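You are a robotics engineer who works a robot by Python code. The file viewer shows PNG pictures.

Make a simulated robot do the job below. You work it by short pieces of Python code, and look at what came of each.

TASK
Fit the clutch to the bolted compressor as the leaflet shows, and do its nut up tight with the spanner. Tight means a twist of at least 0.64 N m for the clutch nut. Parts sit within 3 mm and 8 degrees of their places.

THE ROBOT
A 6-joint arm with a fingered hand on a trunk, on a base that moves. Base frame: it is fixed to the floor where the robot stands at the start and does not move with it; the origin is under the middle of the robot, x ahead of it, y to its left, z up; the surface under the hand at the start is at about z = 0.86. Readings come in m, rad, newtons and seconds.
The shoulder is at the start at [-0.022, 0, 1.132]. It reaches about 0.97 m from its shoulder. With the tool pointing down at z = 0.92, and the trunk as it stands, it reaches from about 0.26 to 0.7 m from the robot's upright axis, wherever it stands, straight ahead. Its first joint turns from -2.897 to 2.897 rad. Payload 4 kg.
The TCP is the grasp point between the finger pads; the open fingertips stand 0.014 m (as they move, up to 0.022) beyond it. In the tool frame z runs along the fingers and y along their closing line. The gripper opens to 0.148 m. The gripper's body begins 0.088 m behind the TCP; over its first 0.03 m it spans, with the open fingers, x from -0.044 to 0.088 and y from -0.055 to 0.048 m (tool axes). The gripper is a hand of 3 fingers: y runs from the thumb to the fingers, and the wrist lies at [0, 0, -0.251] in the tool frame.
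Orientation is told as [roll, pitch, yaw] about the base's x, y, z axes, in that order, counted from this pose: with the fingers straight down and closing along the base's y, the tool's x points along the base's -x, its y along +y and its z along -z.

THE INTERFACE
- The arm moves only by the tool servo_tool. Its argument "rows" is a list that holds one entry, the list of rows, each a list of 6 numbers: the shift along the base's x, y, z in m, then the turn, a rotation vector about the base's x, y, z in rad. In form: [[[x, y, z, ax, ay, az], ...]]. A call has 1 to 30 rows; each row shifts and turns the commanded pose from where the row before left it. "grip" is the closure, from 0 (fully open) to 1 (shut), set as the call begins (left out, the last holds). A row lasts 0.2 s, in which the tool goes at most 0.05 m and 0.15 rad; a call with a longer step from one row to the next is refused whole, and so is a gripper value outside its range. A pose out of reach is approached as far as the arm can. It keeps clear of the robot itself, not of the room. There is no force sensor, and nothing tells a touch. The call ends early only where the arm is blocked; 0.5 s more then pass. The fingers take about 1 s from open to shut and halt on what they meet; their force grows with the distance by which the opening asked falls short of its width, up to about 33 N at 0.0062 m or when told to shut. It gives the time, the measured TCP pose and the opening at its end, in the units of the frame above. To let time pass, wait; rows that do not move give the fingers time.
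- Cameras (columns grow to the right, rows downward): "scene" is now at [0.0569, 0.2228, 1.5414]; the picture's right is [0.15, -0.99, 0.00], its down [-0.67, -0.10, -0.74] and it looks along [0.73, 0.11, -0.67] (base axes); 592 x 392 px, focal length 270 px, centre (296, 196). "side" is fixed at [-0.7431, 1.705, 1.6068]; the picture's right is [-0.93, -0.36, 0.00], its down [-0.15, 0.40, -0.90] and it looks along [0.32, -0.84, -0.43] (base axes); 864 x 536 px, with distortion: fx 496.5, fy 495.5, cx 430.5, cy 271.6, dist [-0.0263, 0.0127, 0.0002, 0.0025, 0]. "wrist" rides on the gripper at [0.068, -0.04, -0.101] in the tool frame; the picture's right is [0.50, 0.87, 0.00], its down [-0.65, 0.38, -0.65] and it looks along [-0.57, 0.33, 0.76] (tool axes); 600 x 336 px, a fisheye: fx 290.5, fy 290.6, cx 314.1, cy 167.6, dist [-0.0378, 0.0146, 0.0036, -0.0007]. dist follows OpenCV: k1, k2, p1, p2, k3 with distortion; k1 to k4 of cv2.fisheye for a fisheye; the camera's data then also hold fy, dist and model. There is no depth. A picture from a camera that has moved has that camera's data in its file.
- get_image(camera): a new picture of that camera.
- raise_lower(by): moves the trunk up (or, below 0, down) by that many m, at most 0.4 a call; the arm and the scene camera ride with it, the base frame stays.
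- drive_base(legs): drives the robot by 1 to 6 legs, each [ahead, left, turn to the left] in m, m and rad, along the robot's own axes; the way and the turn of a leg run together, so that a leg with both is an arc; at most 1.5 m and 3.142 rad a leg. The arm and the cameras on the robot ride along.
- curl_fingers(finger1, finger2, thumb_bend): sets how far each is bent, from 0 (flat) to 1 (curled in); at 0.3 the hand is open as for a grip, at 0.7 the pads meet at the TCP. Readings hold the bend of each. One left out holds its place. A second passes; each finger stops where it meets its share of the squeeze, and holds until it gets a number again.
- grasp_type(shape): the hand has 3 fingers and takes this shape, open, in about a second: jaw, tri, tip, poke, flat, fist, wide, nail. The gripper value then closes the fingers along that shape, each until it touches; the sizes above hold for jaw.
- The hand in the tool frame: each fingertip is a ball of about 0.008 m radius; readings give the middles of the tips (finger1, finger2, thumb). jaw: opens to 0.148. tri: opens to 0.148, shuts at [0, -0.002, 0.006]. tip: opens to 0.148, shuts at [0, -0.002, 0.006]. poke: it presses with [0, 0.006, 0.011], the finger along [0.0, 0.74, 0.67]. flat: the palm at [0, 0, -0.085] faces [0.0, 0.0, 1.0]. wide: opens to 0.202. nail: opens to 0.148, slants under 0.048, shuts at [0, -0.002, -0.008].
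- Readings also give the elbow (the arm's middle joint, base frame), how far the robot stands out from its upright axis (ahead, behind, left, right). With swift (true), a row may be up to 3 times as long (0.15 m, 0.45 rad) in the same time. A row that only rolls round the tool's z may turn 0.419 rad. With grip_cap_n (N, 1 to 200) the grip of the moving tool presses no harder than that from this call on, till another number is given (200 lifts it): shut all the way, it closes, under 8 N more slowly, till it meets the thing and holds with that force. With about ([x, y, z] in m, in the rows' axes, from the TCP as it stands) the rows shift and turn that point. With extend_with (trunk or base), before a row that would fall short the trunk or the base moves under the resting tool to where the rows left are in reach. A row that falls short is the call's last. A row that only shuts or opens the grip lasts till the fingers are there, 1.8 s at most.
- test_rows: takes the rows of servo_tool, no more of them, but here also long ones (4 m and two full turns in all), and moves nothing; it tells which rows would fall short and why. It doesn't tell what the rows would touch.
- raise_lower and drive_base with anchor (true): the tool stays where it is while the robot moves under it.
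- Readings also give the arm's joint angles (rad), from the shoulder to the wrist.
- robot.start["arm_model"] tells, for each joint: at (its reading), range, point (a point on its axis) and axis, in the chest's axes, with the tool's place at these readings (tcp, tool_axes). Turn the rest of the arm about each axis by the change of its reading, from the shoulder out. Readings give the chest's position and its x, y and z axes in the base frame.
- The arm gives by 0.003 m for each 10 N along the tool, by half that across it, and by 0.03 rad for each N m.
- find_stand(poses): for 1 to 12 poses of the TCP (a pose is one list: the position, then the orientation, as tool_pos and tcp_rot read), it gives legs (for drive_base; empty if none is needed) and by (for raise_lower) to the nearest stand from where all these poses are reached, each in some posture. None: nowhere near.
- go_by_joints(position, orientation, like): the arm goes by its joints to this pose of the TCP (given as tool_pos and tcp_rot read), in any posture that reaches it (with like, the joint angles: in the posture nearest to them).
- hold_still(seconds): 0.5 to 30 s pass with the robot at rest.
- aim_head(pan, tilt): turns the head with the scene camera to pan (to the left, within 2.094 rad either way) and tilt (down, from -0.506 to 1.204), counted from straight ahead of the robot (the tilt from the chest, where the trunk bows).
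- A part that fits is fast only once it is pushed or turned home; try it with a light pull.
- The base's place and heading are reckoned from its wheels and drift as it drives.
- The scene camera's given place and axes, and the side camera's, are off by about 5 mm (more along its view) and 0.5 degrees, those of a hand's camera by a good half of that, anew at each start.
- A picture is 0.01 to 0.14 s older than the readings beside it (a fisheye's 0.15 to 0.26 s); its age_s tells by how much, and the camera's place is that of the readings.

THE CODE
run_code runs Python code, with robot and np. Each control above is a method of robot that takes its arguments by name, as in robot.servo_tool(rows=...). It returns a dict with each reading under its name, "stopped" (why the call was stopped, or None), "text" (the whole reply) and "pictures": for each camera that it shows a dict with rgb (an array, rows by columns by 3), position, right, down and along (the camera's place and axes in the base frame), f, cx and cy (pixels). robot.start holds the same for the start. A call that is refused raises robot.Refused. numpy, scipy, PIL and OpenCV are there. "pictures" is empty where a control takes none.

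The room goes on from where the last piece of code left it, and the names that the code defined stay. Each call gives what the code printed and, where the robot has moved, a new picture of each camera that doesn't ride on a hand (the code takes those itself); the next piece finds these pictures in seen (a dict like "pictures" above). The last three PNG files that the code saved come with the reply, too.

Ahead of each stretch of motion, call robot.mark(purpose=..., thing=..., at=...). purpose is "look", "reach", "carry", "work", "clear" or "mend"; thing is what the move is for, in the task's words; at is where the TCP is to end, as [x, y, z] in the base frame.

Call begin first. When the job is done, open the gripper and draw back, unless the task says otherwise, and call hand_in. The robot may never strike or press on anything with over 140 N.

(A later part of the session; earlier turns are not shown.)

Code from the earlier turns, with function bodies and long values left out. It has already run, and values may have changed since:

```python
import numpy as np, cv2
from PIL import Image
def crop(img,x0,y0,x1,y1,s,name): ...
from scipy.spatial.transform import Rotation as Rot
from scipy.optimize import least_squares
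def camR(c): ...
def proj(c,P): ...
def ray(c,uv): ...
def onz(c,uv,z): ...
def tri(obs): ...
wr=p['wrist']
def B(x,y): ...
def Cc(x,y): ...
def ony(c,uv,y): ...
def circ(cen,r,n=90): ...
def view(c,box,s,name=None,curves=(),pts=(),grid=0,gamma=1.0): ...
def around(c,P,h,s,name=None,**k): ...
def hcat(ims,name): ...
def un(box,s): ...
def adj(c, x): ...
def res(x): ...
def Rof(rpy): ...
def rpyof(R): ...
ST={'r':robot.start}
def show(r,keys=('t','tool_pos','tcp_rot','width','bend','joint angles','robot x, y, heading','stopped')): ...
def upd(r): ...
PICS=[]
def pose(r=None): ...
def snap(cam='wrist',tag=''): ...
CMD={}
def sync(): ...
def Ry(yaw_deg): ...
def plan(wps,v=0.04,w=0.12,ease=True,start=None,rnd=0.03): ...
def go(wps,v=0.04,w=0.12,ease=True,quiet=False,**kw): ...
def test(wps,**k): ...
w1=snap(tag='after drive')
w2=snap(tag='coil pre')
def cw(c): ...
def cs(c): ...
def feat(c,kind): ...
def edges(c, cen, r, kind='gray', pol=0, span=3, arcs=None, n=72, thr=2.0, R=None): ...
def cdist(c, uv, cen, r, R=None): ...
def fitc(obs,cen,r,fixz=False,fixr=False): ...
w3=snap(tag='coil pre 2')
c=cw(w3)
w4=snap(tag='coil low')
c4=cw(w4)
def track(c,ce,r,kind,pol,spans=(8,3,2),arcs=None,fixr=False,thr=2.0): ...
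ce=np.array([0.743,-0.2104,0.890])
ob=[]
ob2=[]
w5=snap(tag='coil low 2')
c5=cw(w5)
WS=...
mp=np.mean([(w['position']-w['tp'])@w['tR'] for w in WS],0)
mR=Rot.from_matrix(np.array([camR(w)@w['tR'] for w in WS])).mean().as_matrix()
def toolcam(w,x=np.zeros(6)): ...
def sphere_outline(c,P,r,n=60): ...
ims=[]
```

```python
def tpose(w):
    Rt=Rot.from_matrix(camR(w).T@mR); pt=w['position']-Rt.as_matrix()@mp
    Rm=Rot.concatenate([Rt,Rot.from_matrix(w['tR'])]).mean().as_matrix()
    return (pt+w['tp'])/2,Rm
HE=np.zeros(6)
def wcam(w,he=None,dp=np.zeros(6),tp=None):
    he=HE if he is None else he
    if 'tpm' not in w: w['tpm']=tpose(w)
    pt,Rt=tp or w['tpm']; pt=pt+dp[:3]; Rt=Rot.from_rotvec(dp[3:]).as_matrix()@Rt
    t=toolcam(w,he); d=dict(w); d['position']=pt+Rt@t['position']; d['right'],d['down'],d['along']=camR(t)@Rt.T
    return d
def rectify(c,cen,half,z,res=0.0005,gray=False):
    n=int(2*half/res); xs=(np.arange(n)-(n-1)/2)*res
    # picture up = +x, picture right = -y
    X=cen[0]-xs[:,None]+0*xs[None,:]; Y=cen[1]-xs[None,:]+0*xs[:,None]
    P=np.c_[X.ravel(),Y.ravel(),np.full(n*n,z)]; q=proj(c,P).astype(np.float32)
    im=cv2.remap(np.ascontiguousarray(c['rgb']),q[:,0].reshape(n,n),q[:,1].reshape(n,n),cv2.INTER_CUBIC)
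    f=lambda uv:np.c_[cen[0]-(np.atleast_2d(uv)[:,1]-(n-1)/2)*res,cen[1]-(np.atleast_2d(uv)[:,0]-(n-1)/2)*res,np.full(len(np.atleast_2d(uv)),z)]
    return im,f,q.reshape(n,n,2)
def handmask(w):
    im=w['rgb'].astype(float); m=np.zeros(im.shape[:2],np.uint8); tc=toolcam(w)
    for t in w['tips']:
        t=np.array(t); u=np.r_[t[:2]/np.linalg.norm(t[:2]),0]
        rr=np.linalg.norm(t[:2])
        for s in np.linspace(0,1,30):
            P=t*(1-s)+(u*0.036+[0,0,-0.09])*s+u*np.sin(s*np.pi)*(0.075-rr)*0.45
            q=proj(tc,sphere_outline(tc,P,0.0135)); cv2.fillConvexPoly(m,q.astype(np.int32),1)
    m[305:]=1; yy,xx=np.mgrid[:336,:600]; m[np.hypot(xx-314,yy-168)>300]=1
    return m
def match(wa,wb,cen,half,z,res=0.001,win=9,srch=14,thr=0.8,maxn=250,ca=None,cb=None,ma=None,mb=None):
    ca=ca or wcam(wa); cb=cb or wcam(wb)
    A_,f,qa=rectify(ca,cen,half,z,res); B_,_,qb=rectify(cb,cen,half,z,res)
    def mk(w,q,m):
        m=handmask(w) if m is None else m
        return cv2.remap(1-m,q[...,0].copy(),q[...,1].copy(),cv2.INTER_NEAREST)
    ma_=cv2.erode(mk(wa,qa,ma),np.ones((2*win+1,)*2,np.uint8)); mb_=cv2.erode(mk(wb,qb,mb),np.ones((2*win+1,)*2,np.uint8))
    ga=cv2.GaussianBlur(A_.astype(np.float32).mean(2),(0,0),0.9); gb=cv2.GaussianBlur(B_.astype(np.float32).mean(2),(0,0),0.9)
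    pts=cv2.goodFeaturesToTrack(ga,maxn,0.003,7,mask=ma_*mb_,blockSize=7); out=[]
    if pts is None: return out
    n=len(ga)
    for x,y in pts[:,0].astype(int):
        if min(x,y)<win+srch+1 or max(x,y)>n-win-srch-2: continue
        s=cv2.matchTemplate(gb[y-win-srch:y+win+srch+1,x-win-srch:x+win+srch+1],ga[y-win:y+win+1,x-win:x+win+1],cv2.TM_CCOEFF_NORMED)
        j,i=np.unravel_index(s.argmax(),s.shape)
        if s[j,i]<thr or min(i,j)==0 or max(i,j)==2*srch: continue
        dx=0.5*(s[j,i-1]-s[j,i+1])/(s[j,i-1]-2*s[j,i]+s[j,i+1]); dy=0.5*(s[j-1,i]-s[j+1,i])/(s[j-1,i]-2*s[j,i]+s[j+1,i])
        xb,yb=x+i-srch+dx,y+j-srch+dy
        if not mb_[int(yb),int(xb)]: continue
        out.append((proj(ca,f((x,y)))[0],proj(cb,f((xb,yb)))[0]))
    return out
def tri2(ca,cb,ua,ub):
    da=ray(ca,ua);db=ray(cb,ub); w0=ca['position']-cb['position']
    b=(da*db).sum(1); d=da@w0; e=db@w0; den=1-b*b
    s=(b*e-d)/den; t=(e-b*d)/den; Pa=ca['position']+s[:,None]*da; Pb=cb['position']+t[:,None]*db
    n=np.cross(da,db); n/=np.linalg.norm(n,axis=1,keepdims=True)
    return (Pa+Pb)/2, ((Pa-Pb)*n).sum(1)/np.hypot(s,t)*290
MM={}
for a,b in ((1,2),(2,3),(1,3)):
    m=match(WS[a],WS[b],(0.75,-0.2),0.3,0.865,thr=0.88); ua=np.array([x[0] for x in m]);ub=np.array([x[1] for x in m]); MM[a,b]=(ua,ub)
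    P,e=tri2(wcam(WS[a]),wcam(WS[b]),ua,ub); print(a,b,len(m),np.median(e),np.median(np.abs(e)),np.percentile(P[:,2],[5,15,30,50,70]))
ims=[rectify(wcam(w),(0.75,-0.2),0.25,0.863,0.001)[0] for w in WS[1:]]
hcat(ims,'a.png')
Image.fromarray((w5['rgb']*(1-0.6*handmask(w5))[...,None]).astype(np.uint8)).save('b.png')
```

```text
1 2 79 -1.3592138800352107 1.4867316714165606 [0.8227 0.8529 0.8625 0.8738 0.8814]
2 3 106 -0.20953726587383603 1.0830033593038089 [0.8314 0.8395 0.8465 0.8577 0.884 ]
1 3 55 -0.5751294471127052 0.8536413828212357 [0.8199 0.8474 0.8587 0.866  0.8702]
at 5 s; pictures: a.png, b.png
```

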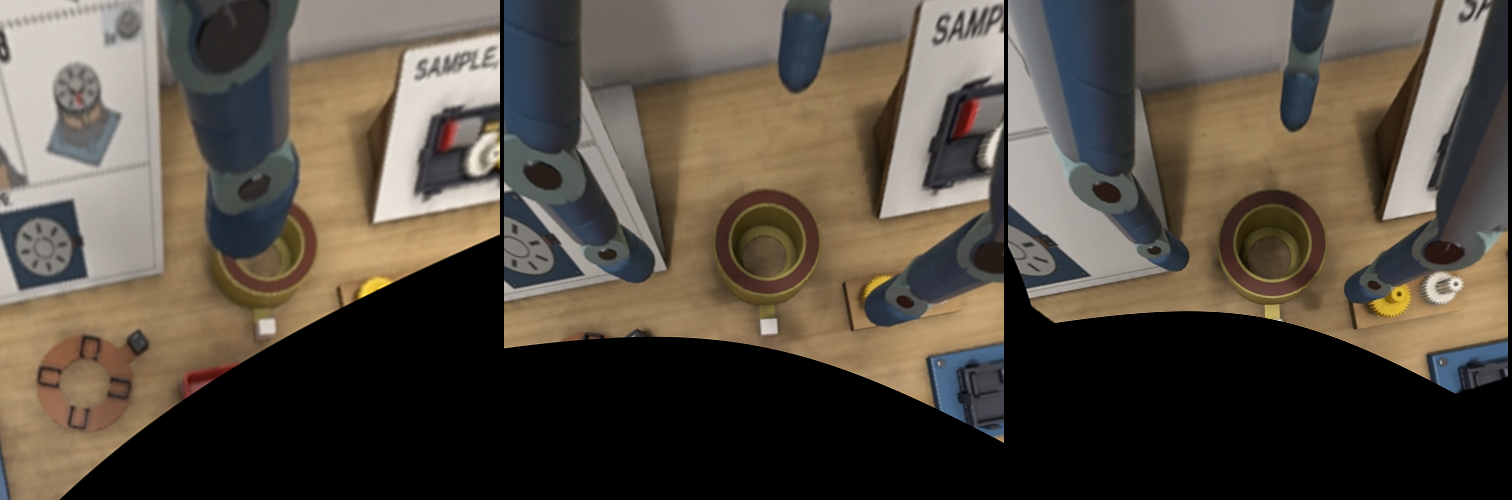

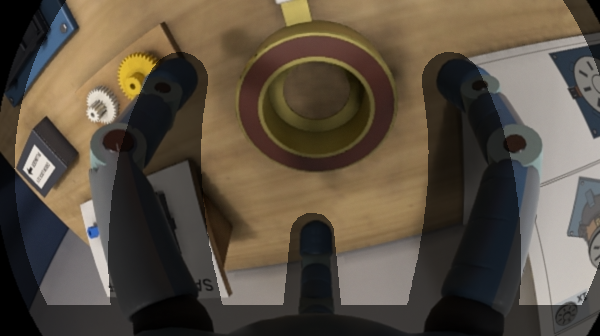

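```python
def match(wa,wb,cen,half,z,res=0.001,win=9,srch=14,thr=0.8,maxn=400,ca=None,cb=None,ma=None,mb=None,curv=0.012):
    ca=ca or wcam(wa); cb=cb or wcam(wb)
    A_,f,qa=rectify(ca,cen,half,z,res); B_,_,qb=rectify(cb,cen,half,z,res)
    def mk(w,q,m):
        m=handmask(w) if m is None else m
        return cv2.remap(1-m,q[...,0].copy(),q[...,1].copy(),cv2.INTER_NEAREST)
    ma_=cv2.erode(mk(wa,qa,ma),np.ones((2*win+1,)*2,np.uint8)); mb_=cv2.erode(mk(wb,qb,mb),np.ones((2*win+1,)*2,np.uint8))
    ga=cv2.GaussianBlur(A_.astype(np.float32).mean(2),(0,0),0.9); gb=cv2.GaussianBlur(B_.astype(np.float32).mean(2),(0,0),0.9)
    pts=cv2.goodFeaturesToTrack(ga,maxn,0.003,5,mask=ma_*mb_,blockSize=7); out=[]
    if pts is None: return out
    n=len(ga)
    for x,y in pts[:,0].astype(int):
        if min(x,y)<win+srch+1 or max(x,y)>n-win-srch-2: continue
        s=cv2.matchTemplate(gb[y-win-srch:y+win+srch+1,x-win-srch:x+win+srch+1],ga[y-win:y+win+1,x-win:x+win+1],cv2.TM_CCOEFF_NORMED)
        j,i=np.unravel_index(s.argmax(),s.shape)
        if s[j,i]<thr or min(i,j)==0 or max(i,j)==2*srch: continue
        g=np.array([s[j,i+1]-s[j,i-1],s[j+1,i]-s[j-1,i]])/2; hxy=(s[j+1,i+1]+s[j-1,i-1]-s[j+1,i-1]-s[j-1,i+1])/4
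        H=np.array([[s[j,i-1]-2*s[j,i]+s[j,i+1],hxy],[hxy,s[j-1,i]-2*s[j,i]+s[j+1,i]]])
        if np.linalg.eigvalsh(-H)[0]<curv: continue
        dx,dy=-np.linalg.solve(H,g)
        if max(abs(dx),abs(dy))>1: continue
        xb,yb=x+i-srch+dx,y+j-srch+dy
        if not mb_[int(yb),int(xb)]: continue
        out.append((proj(ca,f((x,y)))[0],proj(cb,f((xb,yb)))[0]))
    return out
for a,b in ((1,2),(2,3),(1,3)):
    m=match(WS[a],WS[b],(0.75,-0.2),0.3,0.865,thr=0.85,win=6,curv=0.02); ua=np.array([x[0] for x in m]);ub=np.array([x[1] for x in m]); MM[a,b]=(ua,ub); print(len(m))
E={}
for i,arcs in ((1,[(100,280)]),(2,None),(3,None)):
    cc_=wcam(WS[i]); ce0=np.array([0.743,-0.2104,0.888]) if i>1 else np.array([0.741,-0.211,0.888])
    e,a,b,m=track(cc_,ce0,0.0345,'rg',1,arcs=arcs,spans=(5,2,2) if i>1 else (2,1.5)); E[i,0]=e; print(a,b,m,len(e))
    e,a,b,m=track(cc_,a,b*1.33,'rg',-1,spans=(2,1.5),arcs=arcs); E[i,1]=e; print(a,b,m,len(e))
def f(x,sp=0.0007,sr=0.0015):
    he=x[:6]; cs_={i:wcam(WS[i],he,x[6*i:6*i+6]) for i in (1,2,3)}
    r=[he/np.r_[.002,.002,.003,[.004]*3]]+[x[6*i:6*i+6]/np.r_[[sp]*3,[sr]*3] for i in (1,2,3)]
    for (a,b),(ua,ub) in MM.items(): r.append(tri2(cs_[a],cs_[b],ua,ub)[1]/0.35)
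    for (i,k),e in E.items(): r.append(cdist(cs_[i],e,x[24:27],x[27+k])/0.4)
    return np.concatenate(r)
for sp in (0.0007,0.003):
    o=least_squares(f,np.r_[np.zeros(24),0.743,-0.21,0.888,0.0345,0.046],loss='soft_l1',x_scale=1e-3,args=(sp,))
    print(o.x[:24].reshape(4,6),o.x[24:],np.median(np.abs(o.fun[24:])),o.cost)
    cs_={i:wcam(WS[i],o.x[:6],o.x[6*i:6*i+6]) for i in (1,2,3)}
    for (a,b),(ua,ub) in MM.items():
        P,e=tri2(cs_[a],cs_[b],ua,ub); print(np.sort(P[np.abs(e)<0.5,2])[:25])
```

```text
21
33
9
[ 0.7404 -0.2098  0.888 ] 0.034804102209415544 0.10407186105201122 35
[ 0.7399 -0.2101  0.888 ] 0.04477203070049311 0.09243653269641694 35
[ 0.7437 -0.211   0.888 ] 0.034791569739278855 0.1048377436829598 72
[ 0.7433 -0.2108  0.888 ] 0.04584904808884554 0.16009314594112564 72
[ 0.7429 -0.2121  0.888 ] 0.033769403321156716 0.1061289595462369 71
[ 0.7425 -0.212   0.888 ] 0.044758898650900894 0.14973388406535254 64
[[-0.0002 -0.     -0.     -0.0023 -0.002  -0.0011]
 [ 0.      0.      0.0003 -0.0016 -0.0009 -0.0002]
 [ 0.0006 -0.0007 -0.0035  0.0005 -0.0002  0.0003]
 [-0.0007  0.0007  0.0006  0.0005 -0.0004 -0.0001]] [ 0.744  -0.2123  0.8855  0.0346  0.0458] 0.5206279020167763 271.3216260733042
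[0.8506 0.8521 0.8522 0.8526 0.8526 0.8535 0.855  0.8551 0.8579 0.8666 0.8716 0.8724 0.8726 0.8733 0.8736 0.8737 0.8737 0.8809]
[0.8458 0.8479 0.848  0.849  0.849  0.8522 0.8524 0.8529 0.8529 0.8536 0.854  0.8547 0.8548 0.8551 0.8556 0.8572 0.86   0.8629 0.8737 0.8817 0.8834 0.8836
 0.8917 0.899  0.8998]
[0.8502 0.8517 0.8553 0.8555 0.856  0.8571]
[[-0.0001 -0.0001 -0.0002 -0.0023 -0.0008 -0.0006]
 [ 0.0005 -0.0003  0.0011 -0.0012 -0.0005 -0.    ]
 [ 0.0005 -0.0006 -0.0033  0.0005 -0.0003  0.0002]
 [-0.0011  0.001   0.0013  0.0003 -0.0004 -0.0002]] [ 0.7429 -0.2116  0.8875  0.0343  0.0454] 0.5066396873928198 265.2981084383278
[0.8518 0.8531 0.8536 0.8544 0.8559 0.8561 0.8595 0.8631 0.8688 0.8739 0.8742 0.8749 0.8752 0.8753 0.8753 0.8832]
[0.8483 0.8504 0.8504 0.8514 0.8515 0.8546 0.8547 0.8552 0.8554 0.856  0.8563 0.857  0.8572 0.8574 0.8579 0.8595 0.8623 0.8652 0.876  0.8839 0.8856 0.8858
 0.8939 0.9012 0.9019]
[0.8506 0.852  0.8565 0.8568 0.8572 0.8581]
at 5 s; pictures: none, as the robot has not moved
```

```python
print(ST['r']['text'])
r=go([([0.7455,-0.212,0.883],Ry(-40))],v=0.025)
print(r['text'])
w6=snap(tag='coil at'); WS.append(w6); c6=wcam(w6); print(w6['tpm'][0])
e,a,b,m=track(c6,np.array([0.744,-0.2123,0.8855]),0.0346,'rg',1); print(a,b,m); E[4,0]=e
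e,a,b,m=track(c6,a,b*1.325,'rg',-1,spans=(2,1.5)); print(a,b,m); E[4,1]=e
view(c6,(0,0,600,336),2.5,'a.png',pts=list(E[4,0])+list(E[4,1]),grid=20)
```

```text
t: 5.4
tool_pos: [0.7403, -0.2125, 0.9304]
tcp_rot: [-0.005, -0.002, -0.697]
width: 0.1217
shape: jaw
bend: [0.37, 0.37, 0.37]
fingertips: [[0.0598, 0.0343, 0.0062], [-0.0605, 0.0334, 0.0059], [0.0002, -0.0686, 0.0064]]
joint angles: [0.476, 0.834, 0.0, 1.147, 0.061, 1.051, -1.19]
elbow: [0.4406, -0.1117, 1.321]
joints allow a turn about the tool's z of: [4.189, -1.745]
trunk travel left (down, up): [-0.281, 0.036]
robot x, y, heading: [0.1452, -0.0288, 0.189]
stands out: [0.634, 0.273, 0.331, 0.352]
chest position: [0.0932, -0.0374, 1.1364]
chest axes: [[0.9747, 0.185, -0.1253], [-0.1865, 0.9825, 0.0001], [0.1231, 0.0233, 0.9921]]
head pan, tilt: [0.148, 0.738]
t: 6.4 | tool_pos: [0.7448, -0.2107, 0.8828] | tcp_rot: [-0.005, -0.004, -0.697] | width: 0.1217 | bend: [0.37, 0.37, 0.37] | joint angles: [0.469, 0.913, 0.0, 1.136, 0.063, 0.981, -1.187] | robot x, y, heading: [0.1452, -0.0288, 0.189] | stopped: None
   err mm [-0.7  1.3 -0.2] rot mrad [-6.  0.  1.]
t: 6.4
tool_pos: [0.7448, -0.2107, 0.8828]
tcp_rot: [-0.005, -0.004, -0.697]
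width: 0.1217
shape: jaw
bend: [0.37, 0.37, 0.37]
fingertips: [[0.0598, 0.0343, 0.0062], [-0.0605, 0.0334, 0.0059], [0.0002, -0.0686, 0.0064]]
joint angles: [0.469, 0.913, 0.0, 1.136, 0.063, 0.981, -1.187]
elbow: [0.4524, -0.1175, 1.2967]
joints allow a turn about the tool's z of: [4.189, -1.745]
trunk travel left (down, up): [-0.281, 0.036]
robot x, y, heading: [0.1452, -0.0288, 0.189]
stands out: [0.638, 0.273, 0.332, 0.352]
chest position: [0.093, -0.0372, 1.1364]
chest axes: [[0.9747, 0.185, -0.1251], [-0.1865, 0.9825, -0.0001], [0.1229, 0.0234, 0.9921]]
head pan, tilt: [0.148, 0.738]
[ 0.7447 -0.2114  0.8824]
[ 0.744  -0.2125  0.8855] 0.03516723960829138 0.21217190664272048
[ 0.7437 -0.2124  0.8855] 0.04685668184130302 0.22126716770973998
at 6 s; pictures: scene, side, a.png
```

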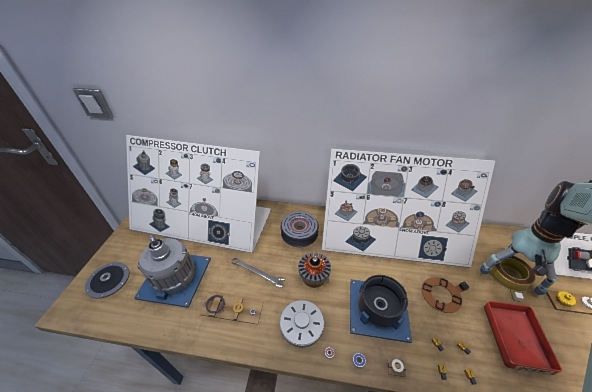

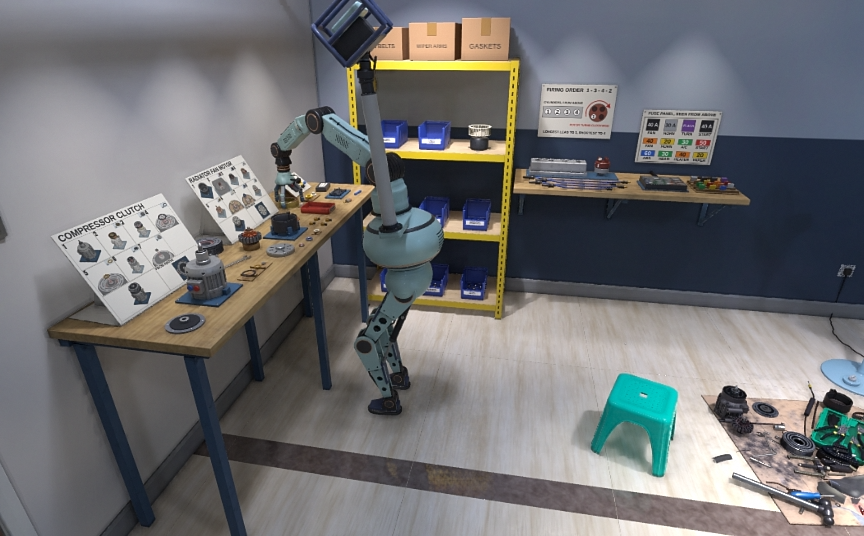

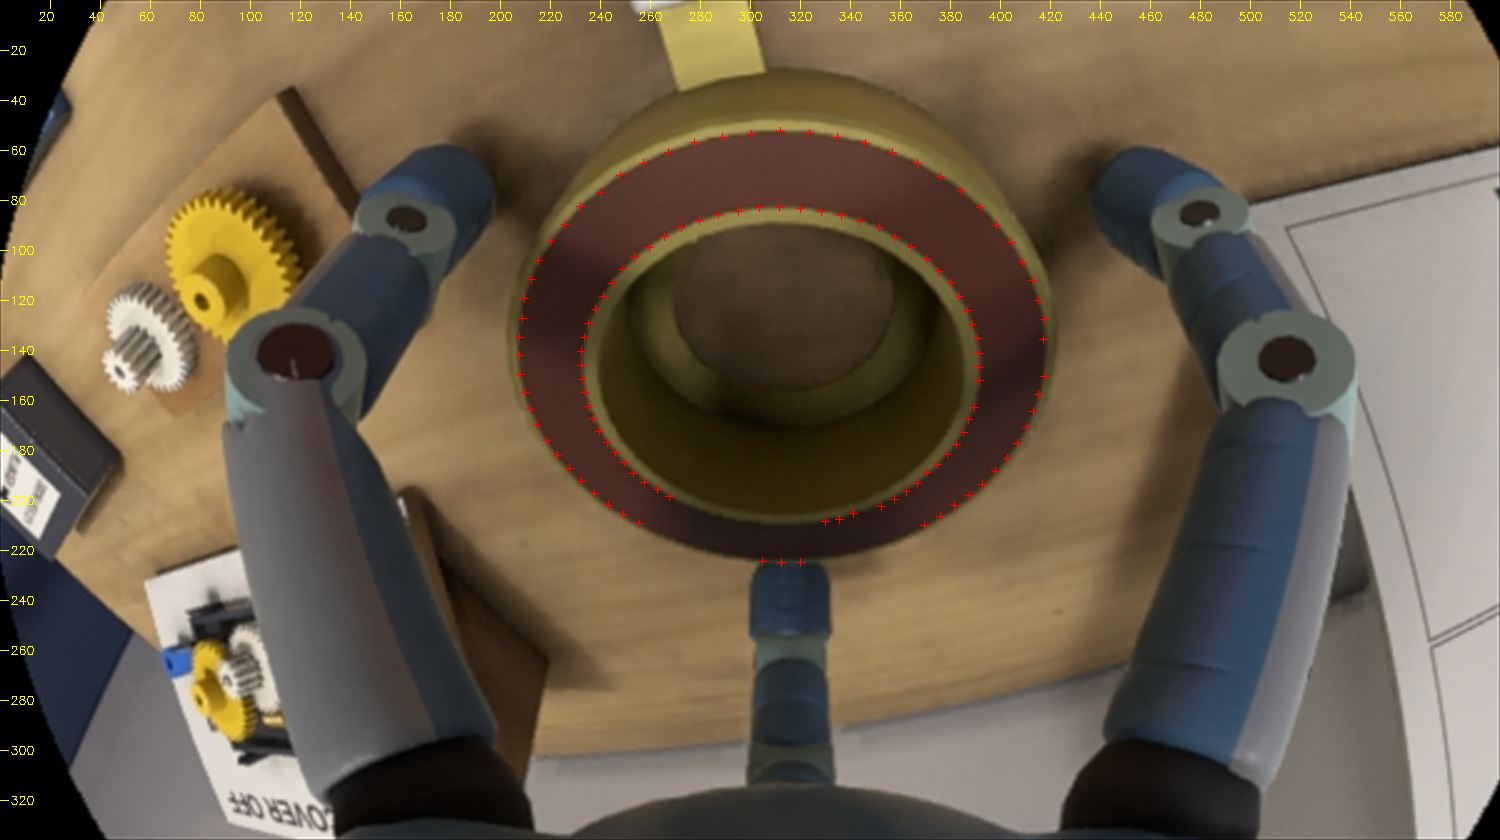

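```python
r=upd(robot.hold_still(seconds=0.5)); show(r)
w7=snap(tag='coil at 2'); c7=wcam(w7,tp=w6['tpm']); print(tpose(w7)[0])
e,a,b,m=track(c7,np.array([0.744,-0.2123,0.8855]),0.0346,'rg',1); print(a,b,m)
e,a,b,m=track(c7,a,b*1.325,'rg',-1,spans=(2,1.5)); print(a,b,m)
```

```text
t: 6.9 | tool_pos: [0.7448, -0.2109, 0.8828] | tcp_rot: [-0.005, -0.004, -0.697] | width: 0.1217 | bend: [0.37, 0.37, 0.37] | joint angles: [0.469, 0.911, 0.0, 1.138, 0.063, 0.979, -1.189] | robot x, y, heading: [0.1452, -0.0288, 0.189] | stopped: None
[ 0.7447 -0.2116  0.8824]
[ 0.7442 -0.2121  0.8855] 0.03526854942956367 0.18052645277113655
[ 0.744  -0.212   0.8855] 0.0469892046352907 0.25604785623881393
at 7 s; pictures: scene, side
```

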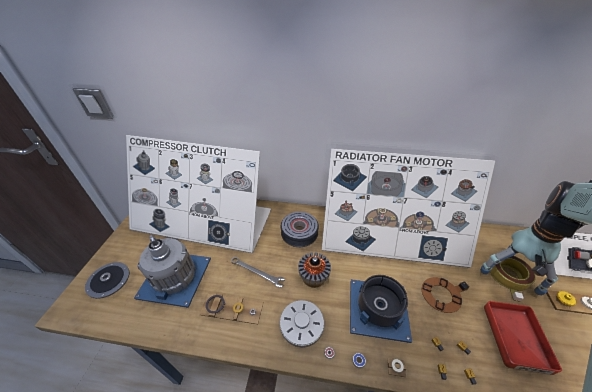

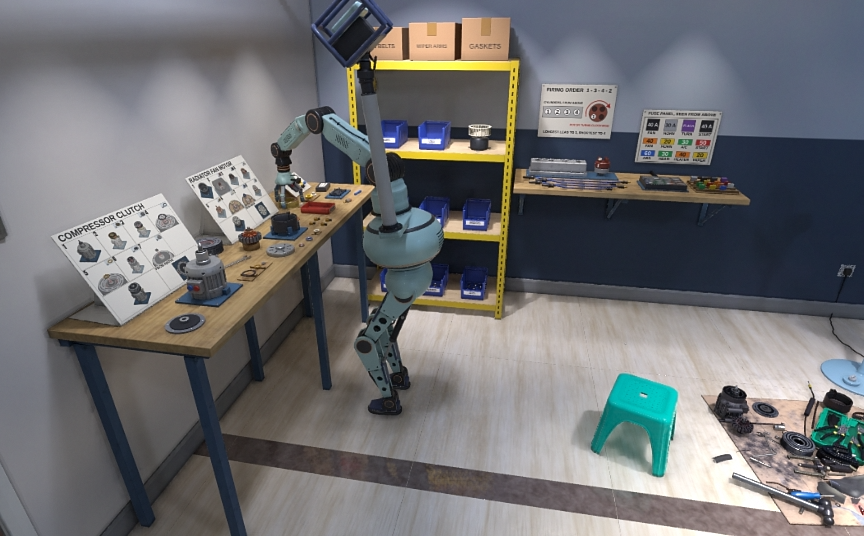

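```python
WS[4]=w7; c7=wcam(w7)
e,a,b,m=track(c7,np.array([0.744,-0.2123,0.8855]),0.0346,'rg',1); E[4,0]=e
e,a,b,m=track(c7,a,b*1.325,'rg',-1,spans=(2,1.5)); E[4,1]=e
for a,b in ((3,4),(2,4),(1,4)):
    m=match(WS[a],WS[b],(0.75,-0.2),0.3,0.865,thr=0.85,win=6,curv=0.02)
    if m: MM[a,b]=(np.array([x[0] for x in m]),np.array([x[1] for x in m])); print(len(m))
def f(x):
    he=x[:6]; cs_={i:wcam(WS[i],he,x[6*i:6*i+6]) for i in (1,2,3,4)}
    sp={1:0.0006,2:0.002,3:0.005,4:0.0006}
    r=[he/np.r_[.001,.001,.0015,[.004]*3]]+[x[6*i:6*i+6]/np.r_[[sp[i]]*3,[0.0015]*3] for i in (1,2,3,4)]
    for (a,b),(ua,ub) in MM.items(): r.append(tri2(cs_[a],cs_[b],ua,ub)[1]/0.5)
    for (i,k),e in E.items(): r.append(cdist(cs_[i],e,x[30:33],x[33+k])/0.8)
    return np.concatenate(r)
o=least_squares(f,np.r_[np.zeros(30),0.743,-0.21,0.888,0.0345,0.046],loss='soft_l1',x_scale=1e-3)
print(o.x[:30].reshape(5,6),o.x[30:],np.median(np.abs(o.fun[30:])),o.cost)
cs_={i:wcam(WS[i],o.x[:6],o.x[6*i:6*i+6]) for i in (1,2,3,4)}
for (a,b),(ua,ub) in MM.items():
    P,e=tri2(cs_[a],cs_[b],ua,ub); print(a,b,np.sort(P[np.abs(e)<0.5,2])[:14])
ce=o.x[30:33]; c7=cs_[4]
view(c7,(190,0,440,240),4.5,'a.png',curves=[circ(ce,0.0475),circ(ce-[0,0,0.028],0.0475),circ(ce-[0,0,0.026],0.022),circ(ce-[0,0,0.026],0.0315)],grid=20,gamma=0.7)
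```

```text
19
33
8
[[-0.0003 -0.0003 -0.0005 -0.0006 -0.0015 -0.0008]
 [ 0.0001 -0.0001  0.0001 -0.0016 -0.0007 -0.0001]
 [-0.0008 -0.0008 -0.0017  0.0008  0.0007  0.001 ]
 [-0.0025  0.0008  0.0028  0.0001  0.0002  0.    ]
 [-0.      0.0002 -0.0001  0.0002 -0.0044 -0.0009]] [ 0.7408 -0.2119  0.889   0.0342  0.0455] 0.3121597246357696 299.38736683628736
1 2 [0.8518 0.8535 0.8563 0.8565 0.8568 0.8571 0.8593 0.8594 0.8693 0.8752 0.8758 0.8769 0.877  0.8771]
2 3 [0.8506 0.8525 0.8526 0.8535 0.8559 0.8562 0.8563 0.8567 0.8569 0.8577 0.8581 0.8582 0.8592 0.8593]
1 3 [0.8543 0.8561 0.8588 0.8592 0.8593 0.8604]
3 4 [0.8574 0.859  0.8599 0.8612 0.862  0.8623 0.8661 0.8722 0.8723 0.8794 0.8794 0.8796 0.8802 0.8822]
2 4 [0.8569 0.8576 0.858  0.8581 0.8586 0.8587 0.8588 0.859  0.859  0.8591 0.8591 0.8592 0.8592 0.8593]
1 4 [0.8582 0.859  0.8594 0.8603 0.8616 0.8684]
at 7 s; pictures: a.png
```

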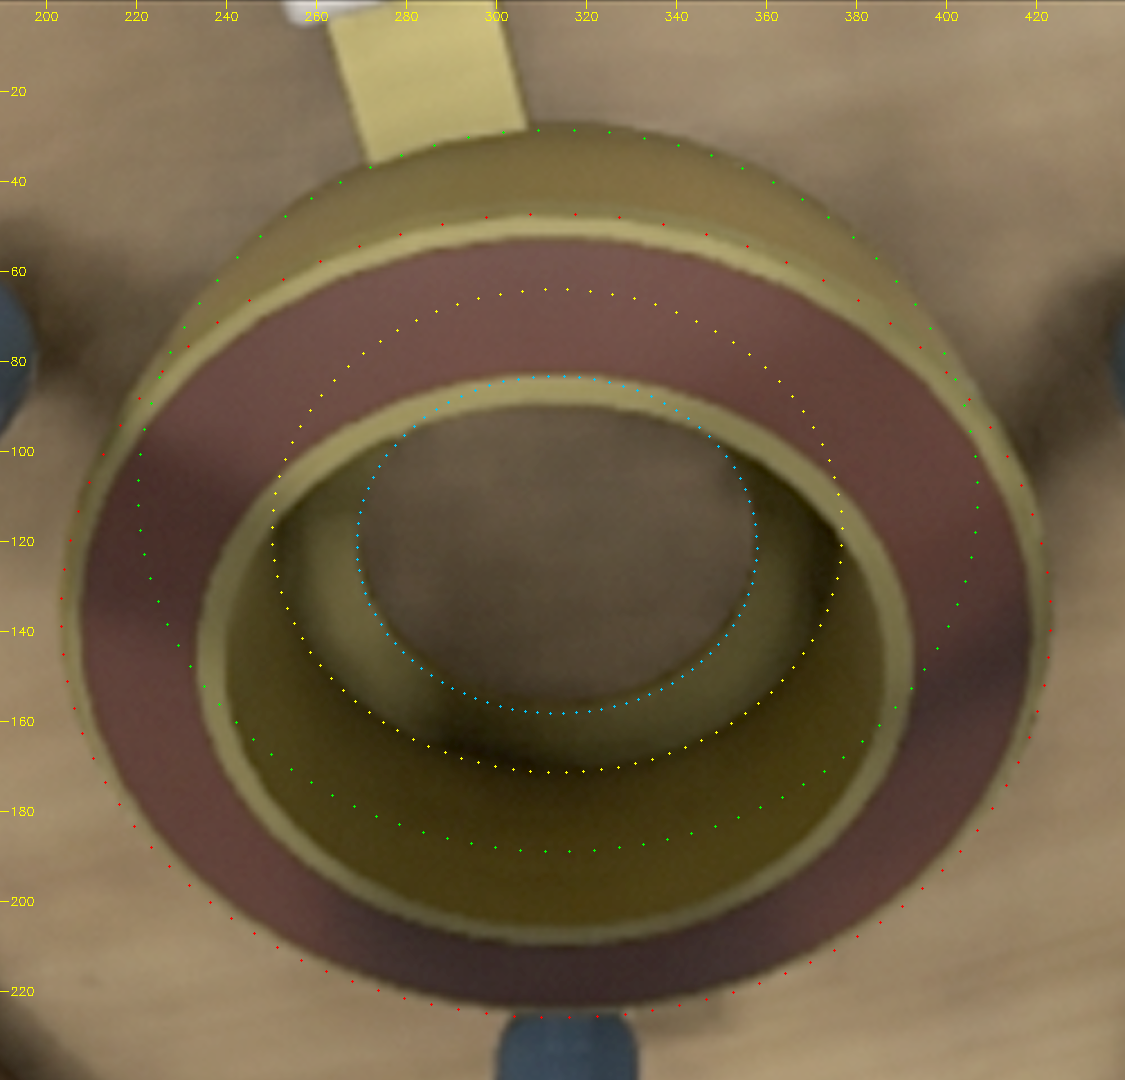

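```python
HE=o.x[:6].copy()
def go(wps,v=0.04,w=0.12,ease=True,quiet=False,settle=1,**kw):
    rows,pe,Re=plan(wps,v,w,ease); rows=rows+[[0.]*6]*settle
    for i in range(0,len(rows),30):
        r=upd(robot.servo_tool(rows=[rows[i:i+30]],**kw))
        if r['stopped']: break
    CMD['p'],CMD['R']=pe,Re
    pm,Rm=pose()
    if not quiet:
        show(r); print('   err mm',((pm-pe)*1000).round(1),'rot mrad',(Rot.from_matrix(Rm@Re.T).as_rotvec()*1000).round(0))
    if r['stopped']: print(r['text']); sync()
    return r
def grip(g,n=1,**kw):
    r=upd(robot.servo_tool(rows=[[[0.]*6]*n],grip=g,**kw)); show(r); print('   tips',r['fingertips']); return r
rows=[[-0.0033,-0.0003,-0.001,0,0,0],[0]*6]
r=upd(robot.servo_tool(rows=[rows],grip=0.26)); CMD['p']=CMD['p']+np.array(rows[0][:3])
r=grip(1.0,n=2)
w8=snap(tag='coil gripped')
tc=toolcam(w8,HE)
e,a,b,m=track(tc,np.array([0,0,-0.007]),0.0342,'rg',1); print(a,b,m)
view(tc,(0,0,600,336),2.5,'a.png',pts=e,grid=20)
```

```text
t: 9.2 | tool_pos: [0.7414, -0.2113, 0.8823] | tcp_rot: [-0.004, -0.001, -0.695] | width: 0.0898 | bend: [0.47, 0.46, 0.45] | joint angles: [0.473, 0.906, 0.0, 1.157, 0.065, 0.969, -1.192] | robot x, y, heading: [0.1452, -0.0288, 0.189] | stopped: None
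   tips [[0.0448, 0.0252, 0.0058], [-0.0449, 0.0253, 0.006], [0.0004, -0.0548, 0.0065]]
[-0.0002 -0.0017 -0.007 ] 0.03459760242461872 0.21705735046995928
at 9 s; pictures: scene, side, a.png
```

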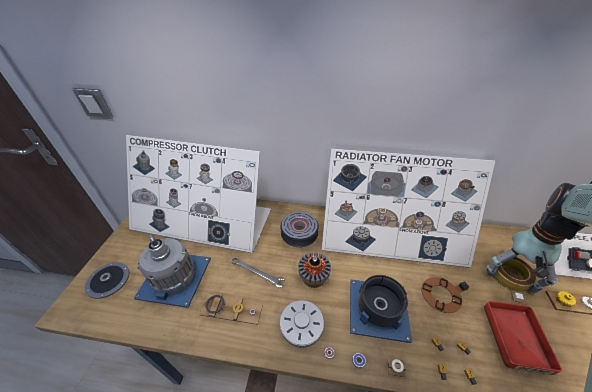

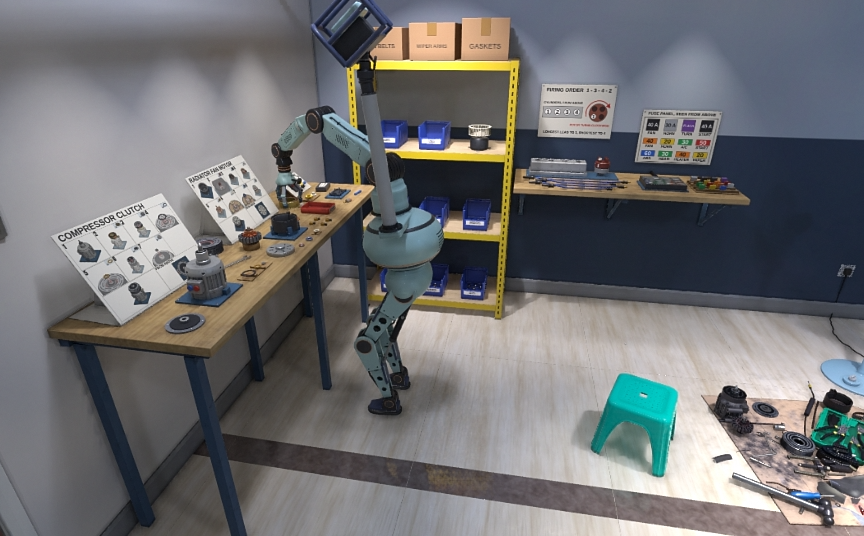

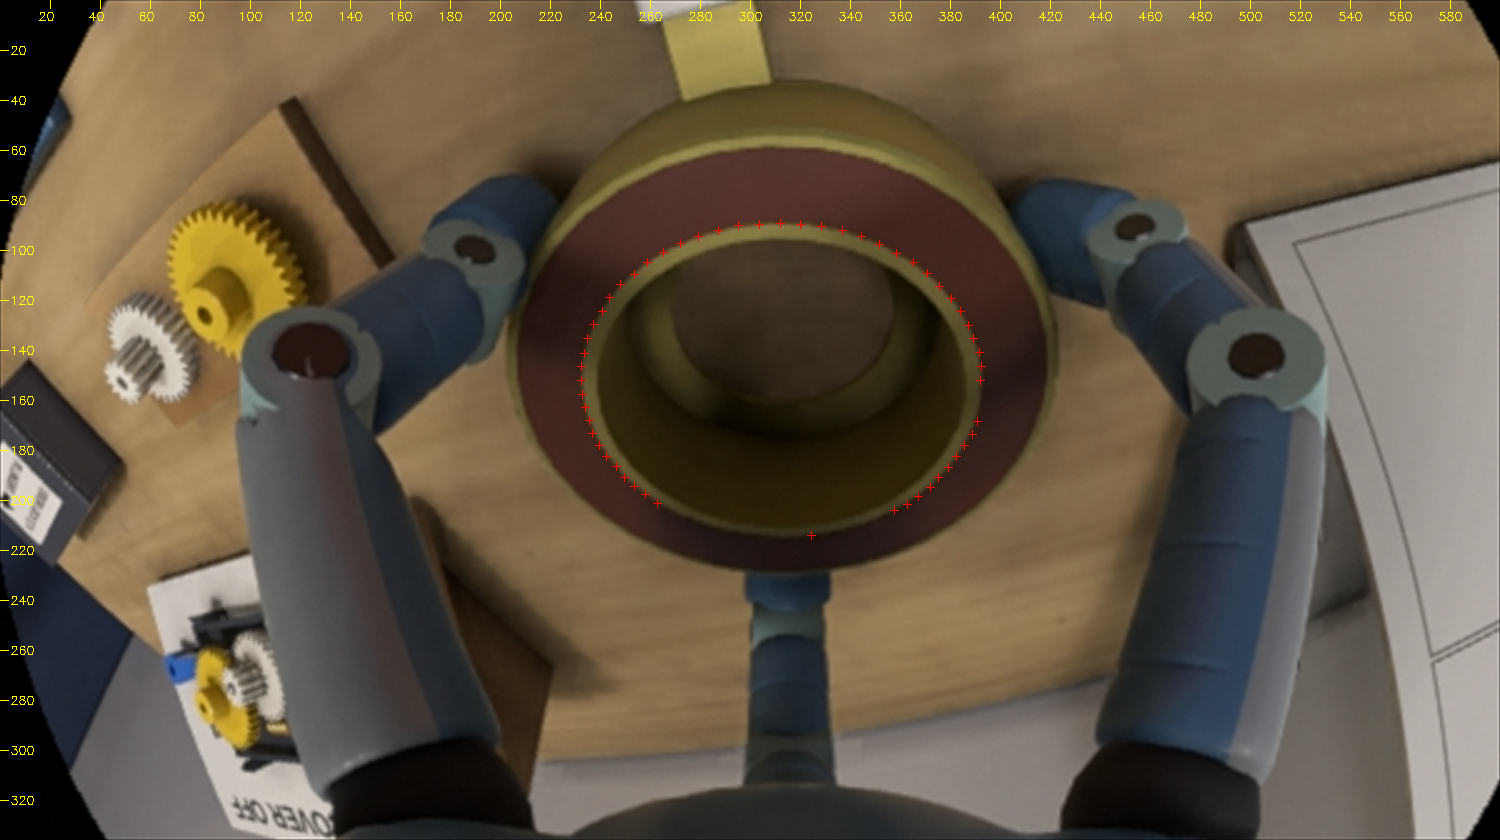

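```python
hb=0.189; Ub=np.array([np.cos(hb),np.sin(hb),0]); Vb=np.array([-np.sin(hb),np.cos(hb),0])
def uv(u,v,z): return u*Ub+v*Vb+np.array([0,0,z])
def touv(P): return np.array([np.dot(P,Ub),np.dot(P,Vb),P[2]])
robot.mark(purpose='carry',thing='clutch coil',at=[0.42,0.658,1.0])
pc=CMD['p']
wps=[(pc+[-0.002,0,0.045],None),(uv(0.61,-0.29,1.03),Ry(-15)),(uv(0.52,-0.03,1.14),Ry(58))]
test(wps)
r=go(wps,v=0.04,w=0.13,settle=0)
w9=snap(tag='coil lifted'); print(r['fingertips'])
tc=toolcam(w9,HE)
e,a,b,m=track(tc,np.array([0,0,-0.007]),0.0342,'rg',1); print(a,b,m)
if m<0.5 and r['width']>0.085:
    r=upd(robot.drive_base(legs=[[0.0,0.485,0.0]])); show(r); sync()
w10=snap(tag='at compressor')
view(wcam(w10),(0,0,600,336),2.5,'a.png',grid=20)
```

```text
every row is in reach
fingertips at the last pose, as now bent (base frame): [[0.47, 0.044, 1.134], [0.518, 0.12, 1.134], [0.562, 0.04, 1.134]]
t: 12.9 | tool_pos: [0.515, 0.0686, 1.1398] | tcp_rot: [-0.001, -0.002, 1.01] | width: 0.0894 | bend: [0.47, 0.46, 0.45] | joint angles: [-0.066, -0.024, 0.0, 1.902, -0.009, 1.138, -2.325] | robot x, y, heading: [0.1452, -0.0288, 0.189] | stopped: None
   err mm [-1.4  0.4 -0.2] rot mrad [ 1. -2. -2.]
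[[0.0448, 0.0252, 0.0058], [-0.0447, 0.0259, 0.0064], [0.0004, -0.0548, 0.0065]]
[-0.0001 -0.0013 -0.007 ] 0.034551491775625415 0.18746388061229222
t: 17.5 | tool_pos: [0.422, 0.5435, 1.1397] | tcp_rot: [-0.002, 0.001, 1.01] | width: 0.0895 | bend: [0.47, 0.46, 0.45] | joint angles: [-0.066, -0.024, 0.0, 1.901, -0.009, 1.138, -2.325] | robot x, y, heading: [0.0491, 0.4491, 0.182] | stopped: None
at 18 s; pictures: scene, side, a.png
```

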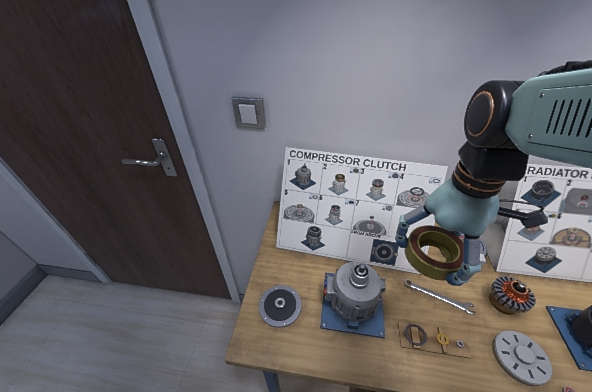

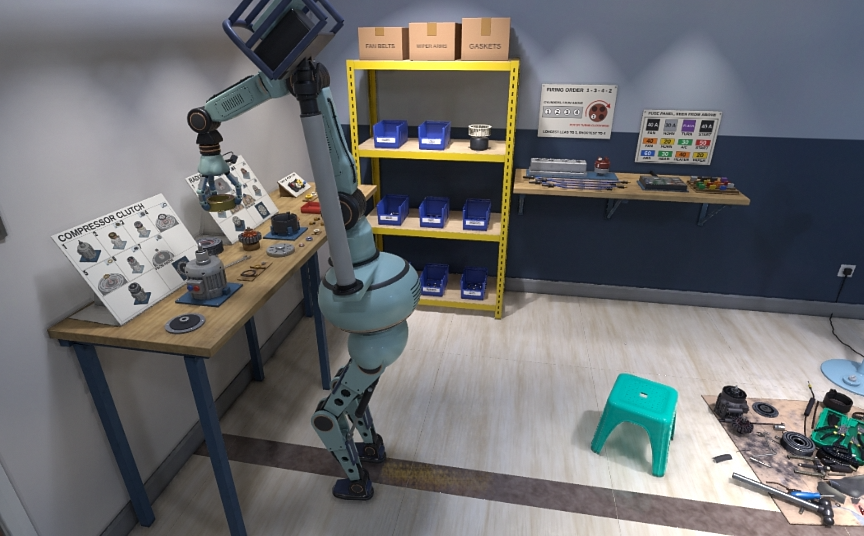

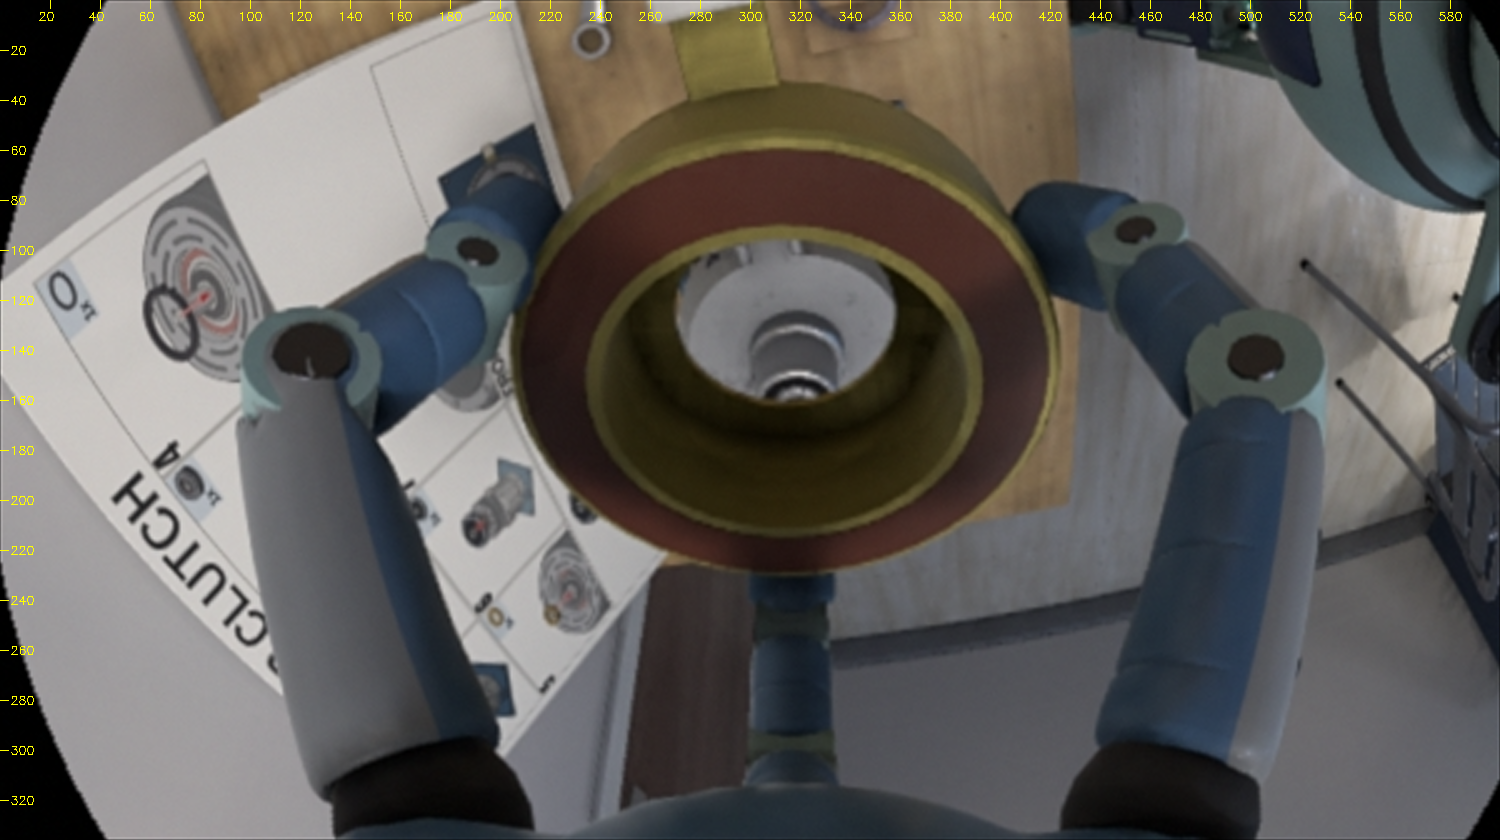

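```python
S2=[snap('scene') for i in range(6)]; s2=dict(S2[0]); s2['rgb']=np.mean([s['rgb'] for s in S2],0).astype(np.uint8)
view(s2,(270,140,450,275),7,'a.png')
view(s2,(250,250,490,370),6,'b.png',grid=10)
WW=[snap() for i in range(4)]; w10=dict(WW[0]); w10['rgb']=np.mean([s['rgb'] for s in WW],0).astype(np.uint8)
hcat([view(wcam(w10),(260,85,370,170),8,grid=10),np.ascontiguousarray(np.rot90(view(wcam(w10),(0,50,130,200),5),2))],'c.png')
```

```text
at 18 s; pictures: a.png, b.png, c.png
```

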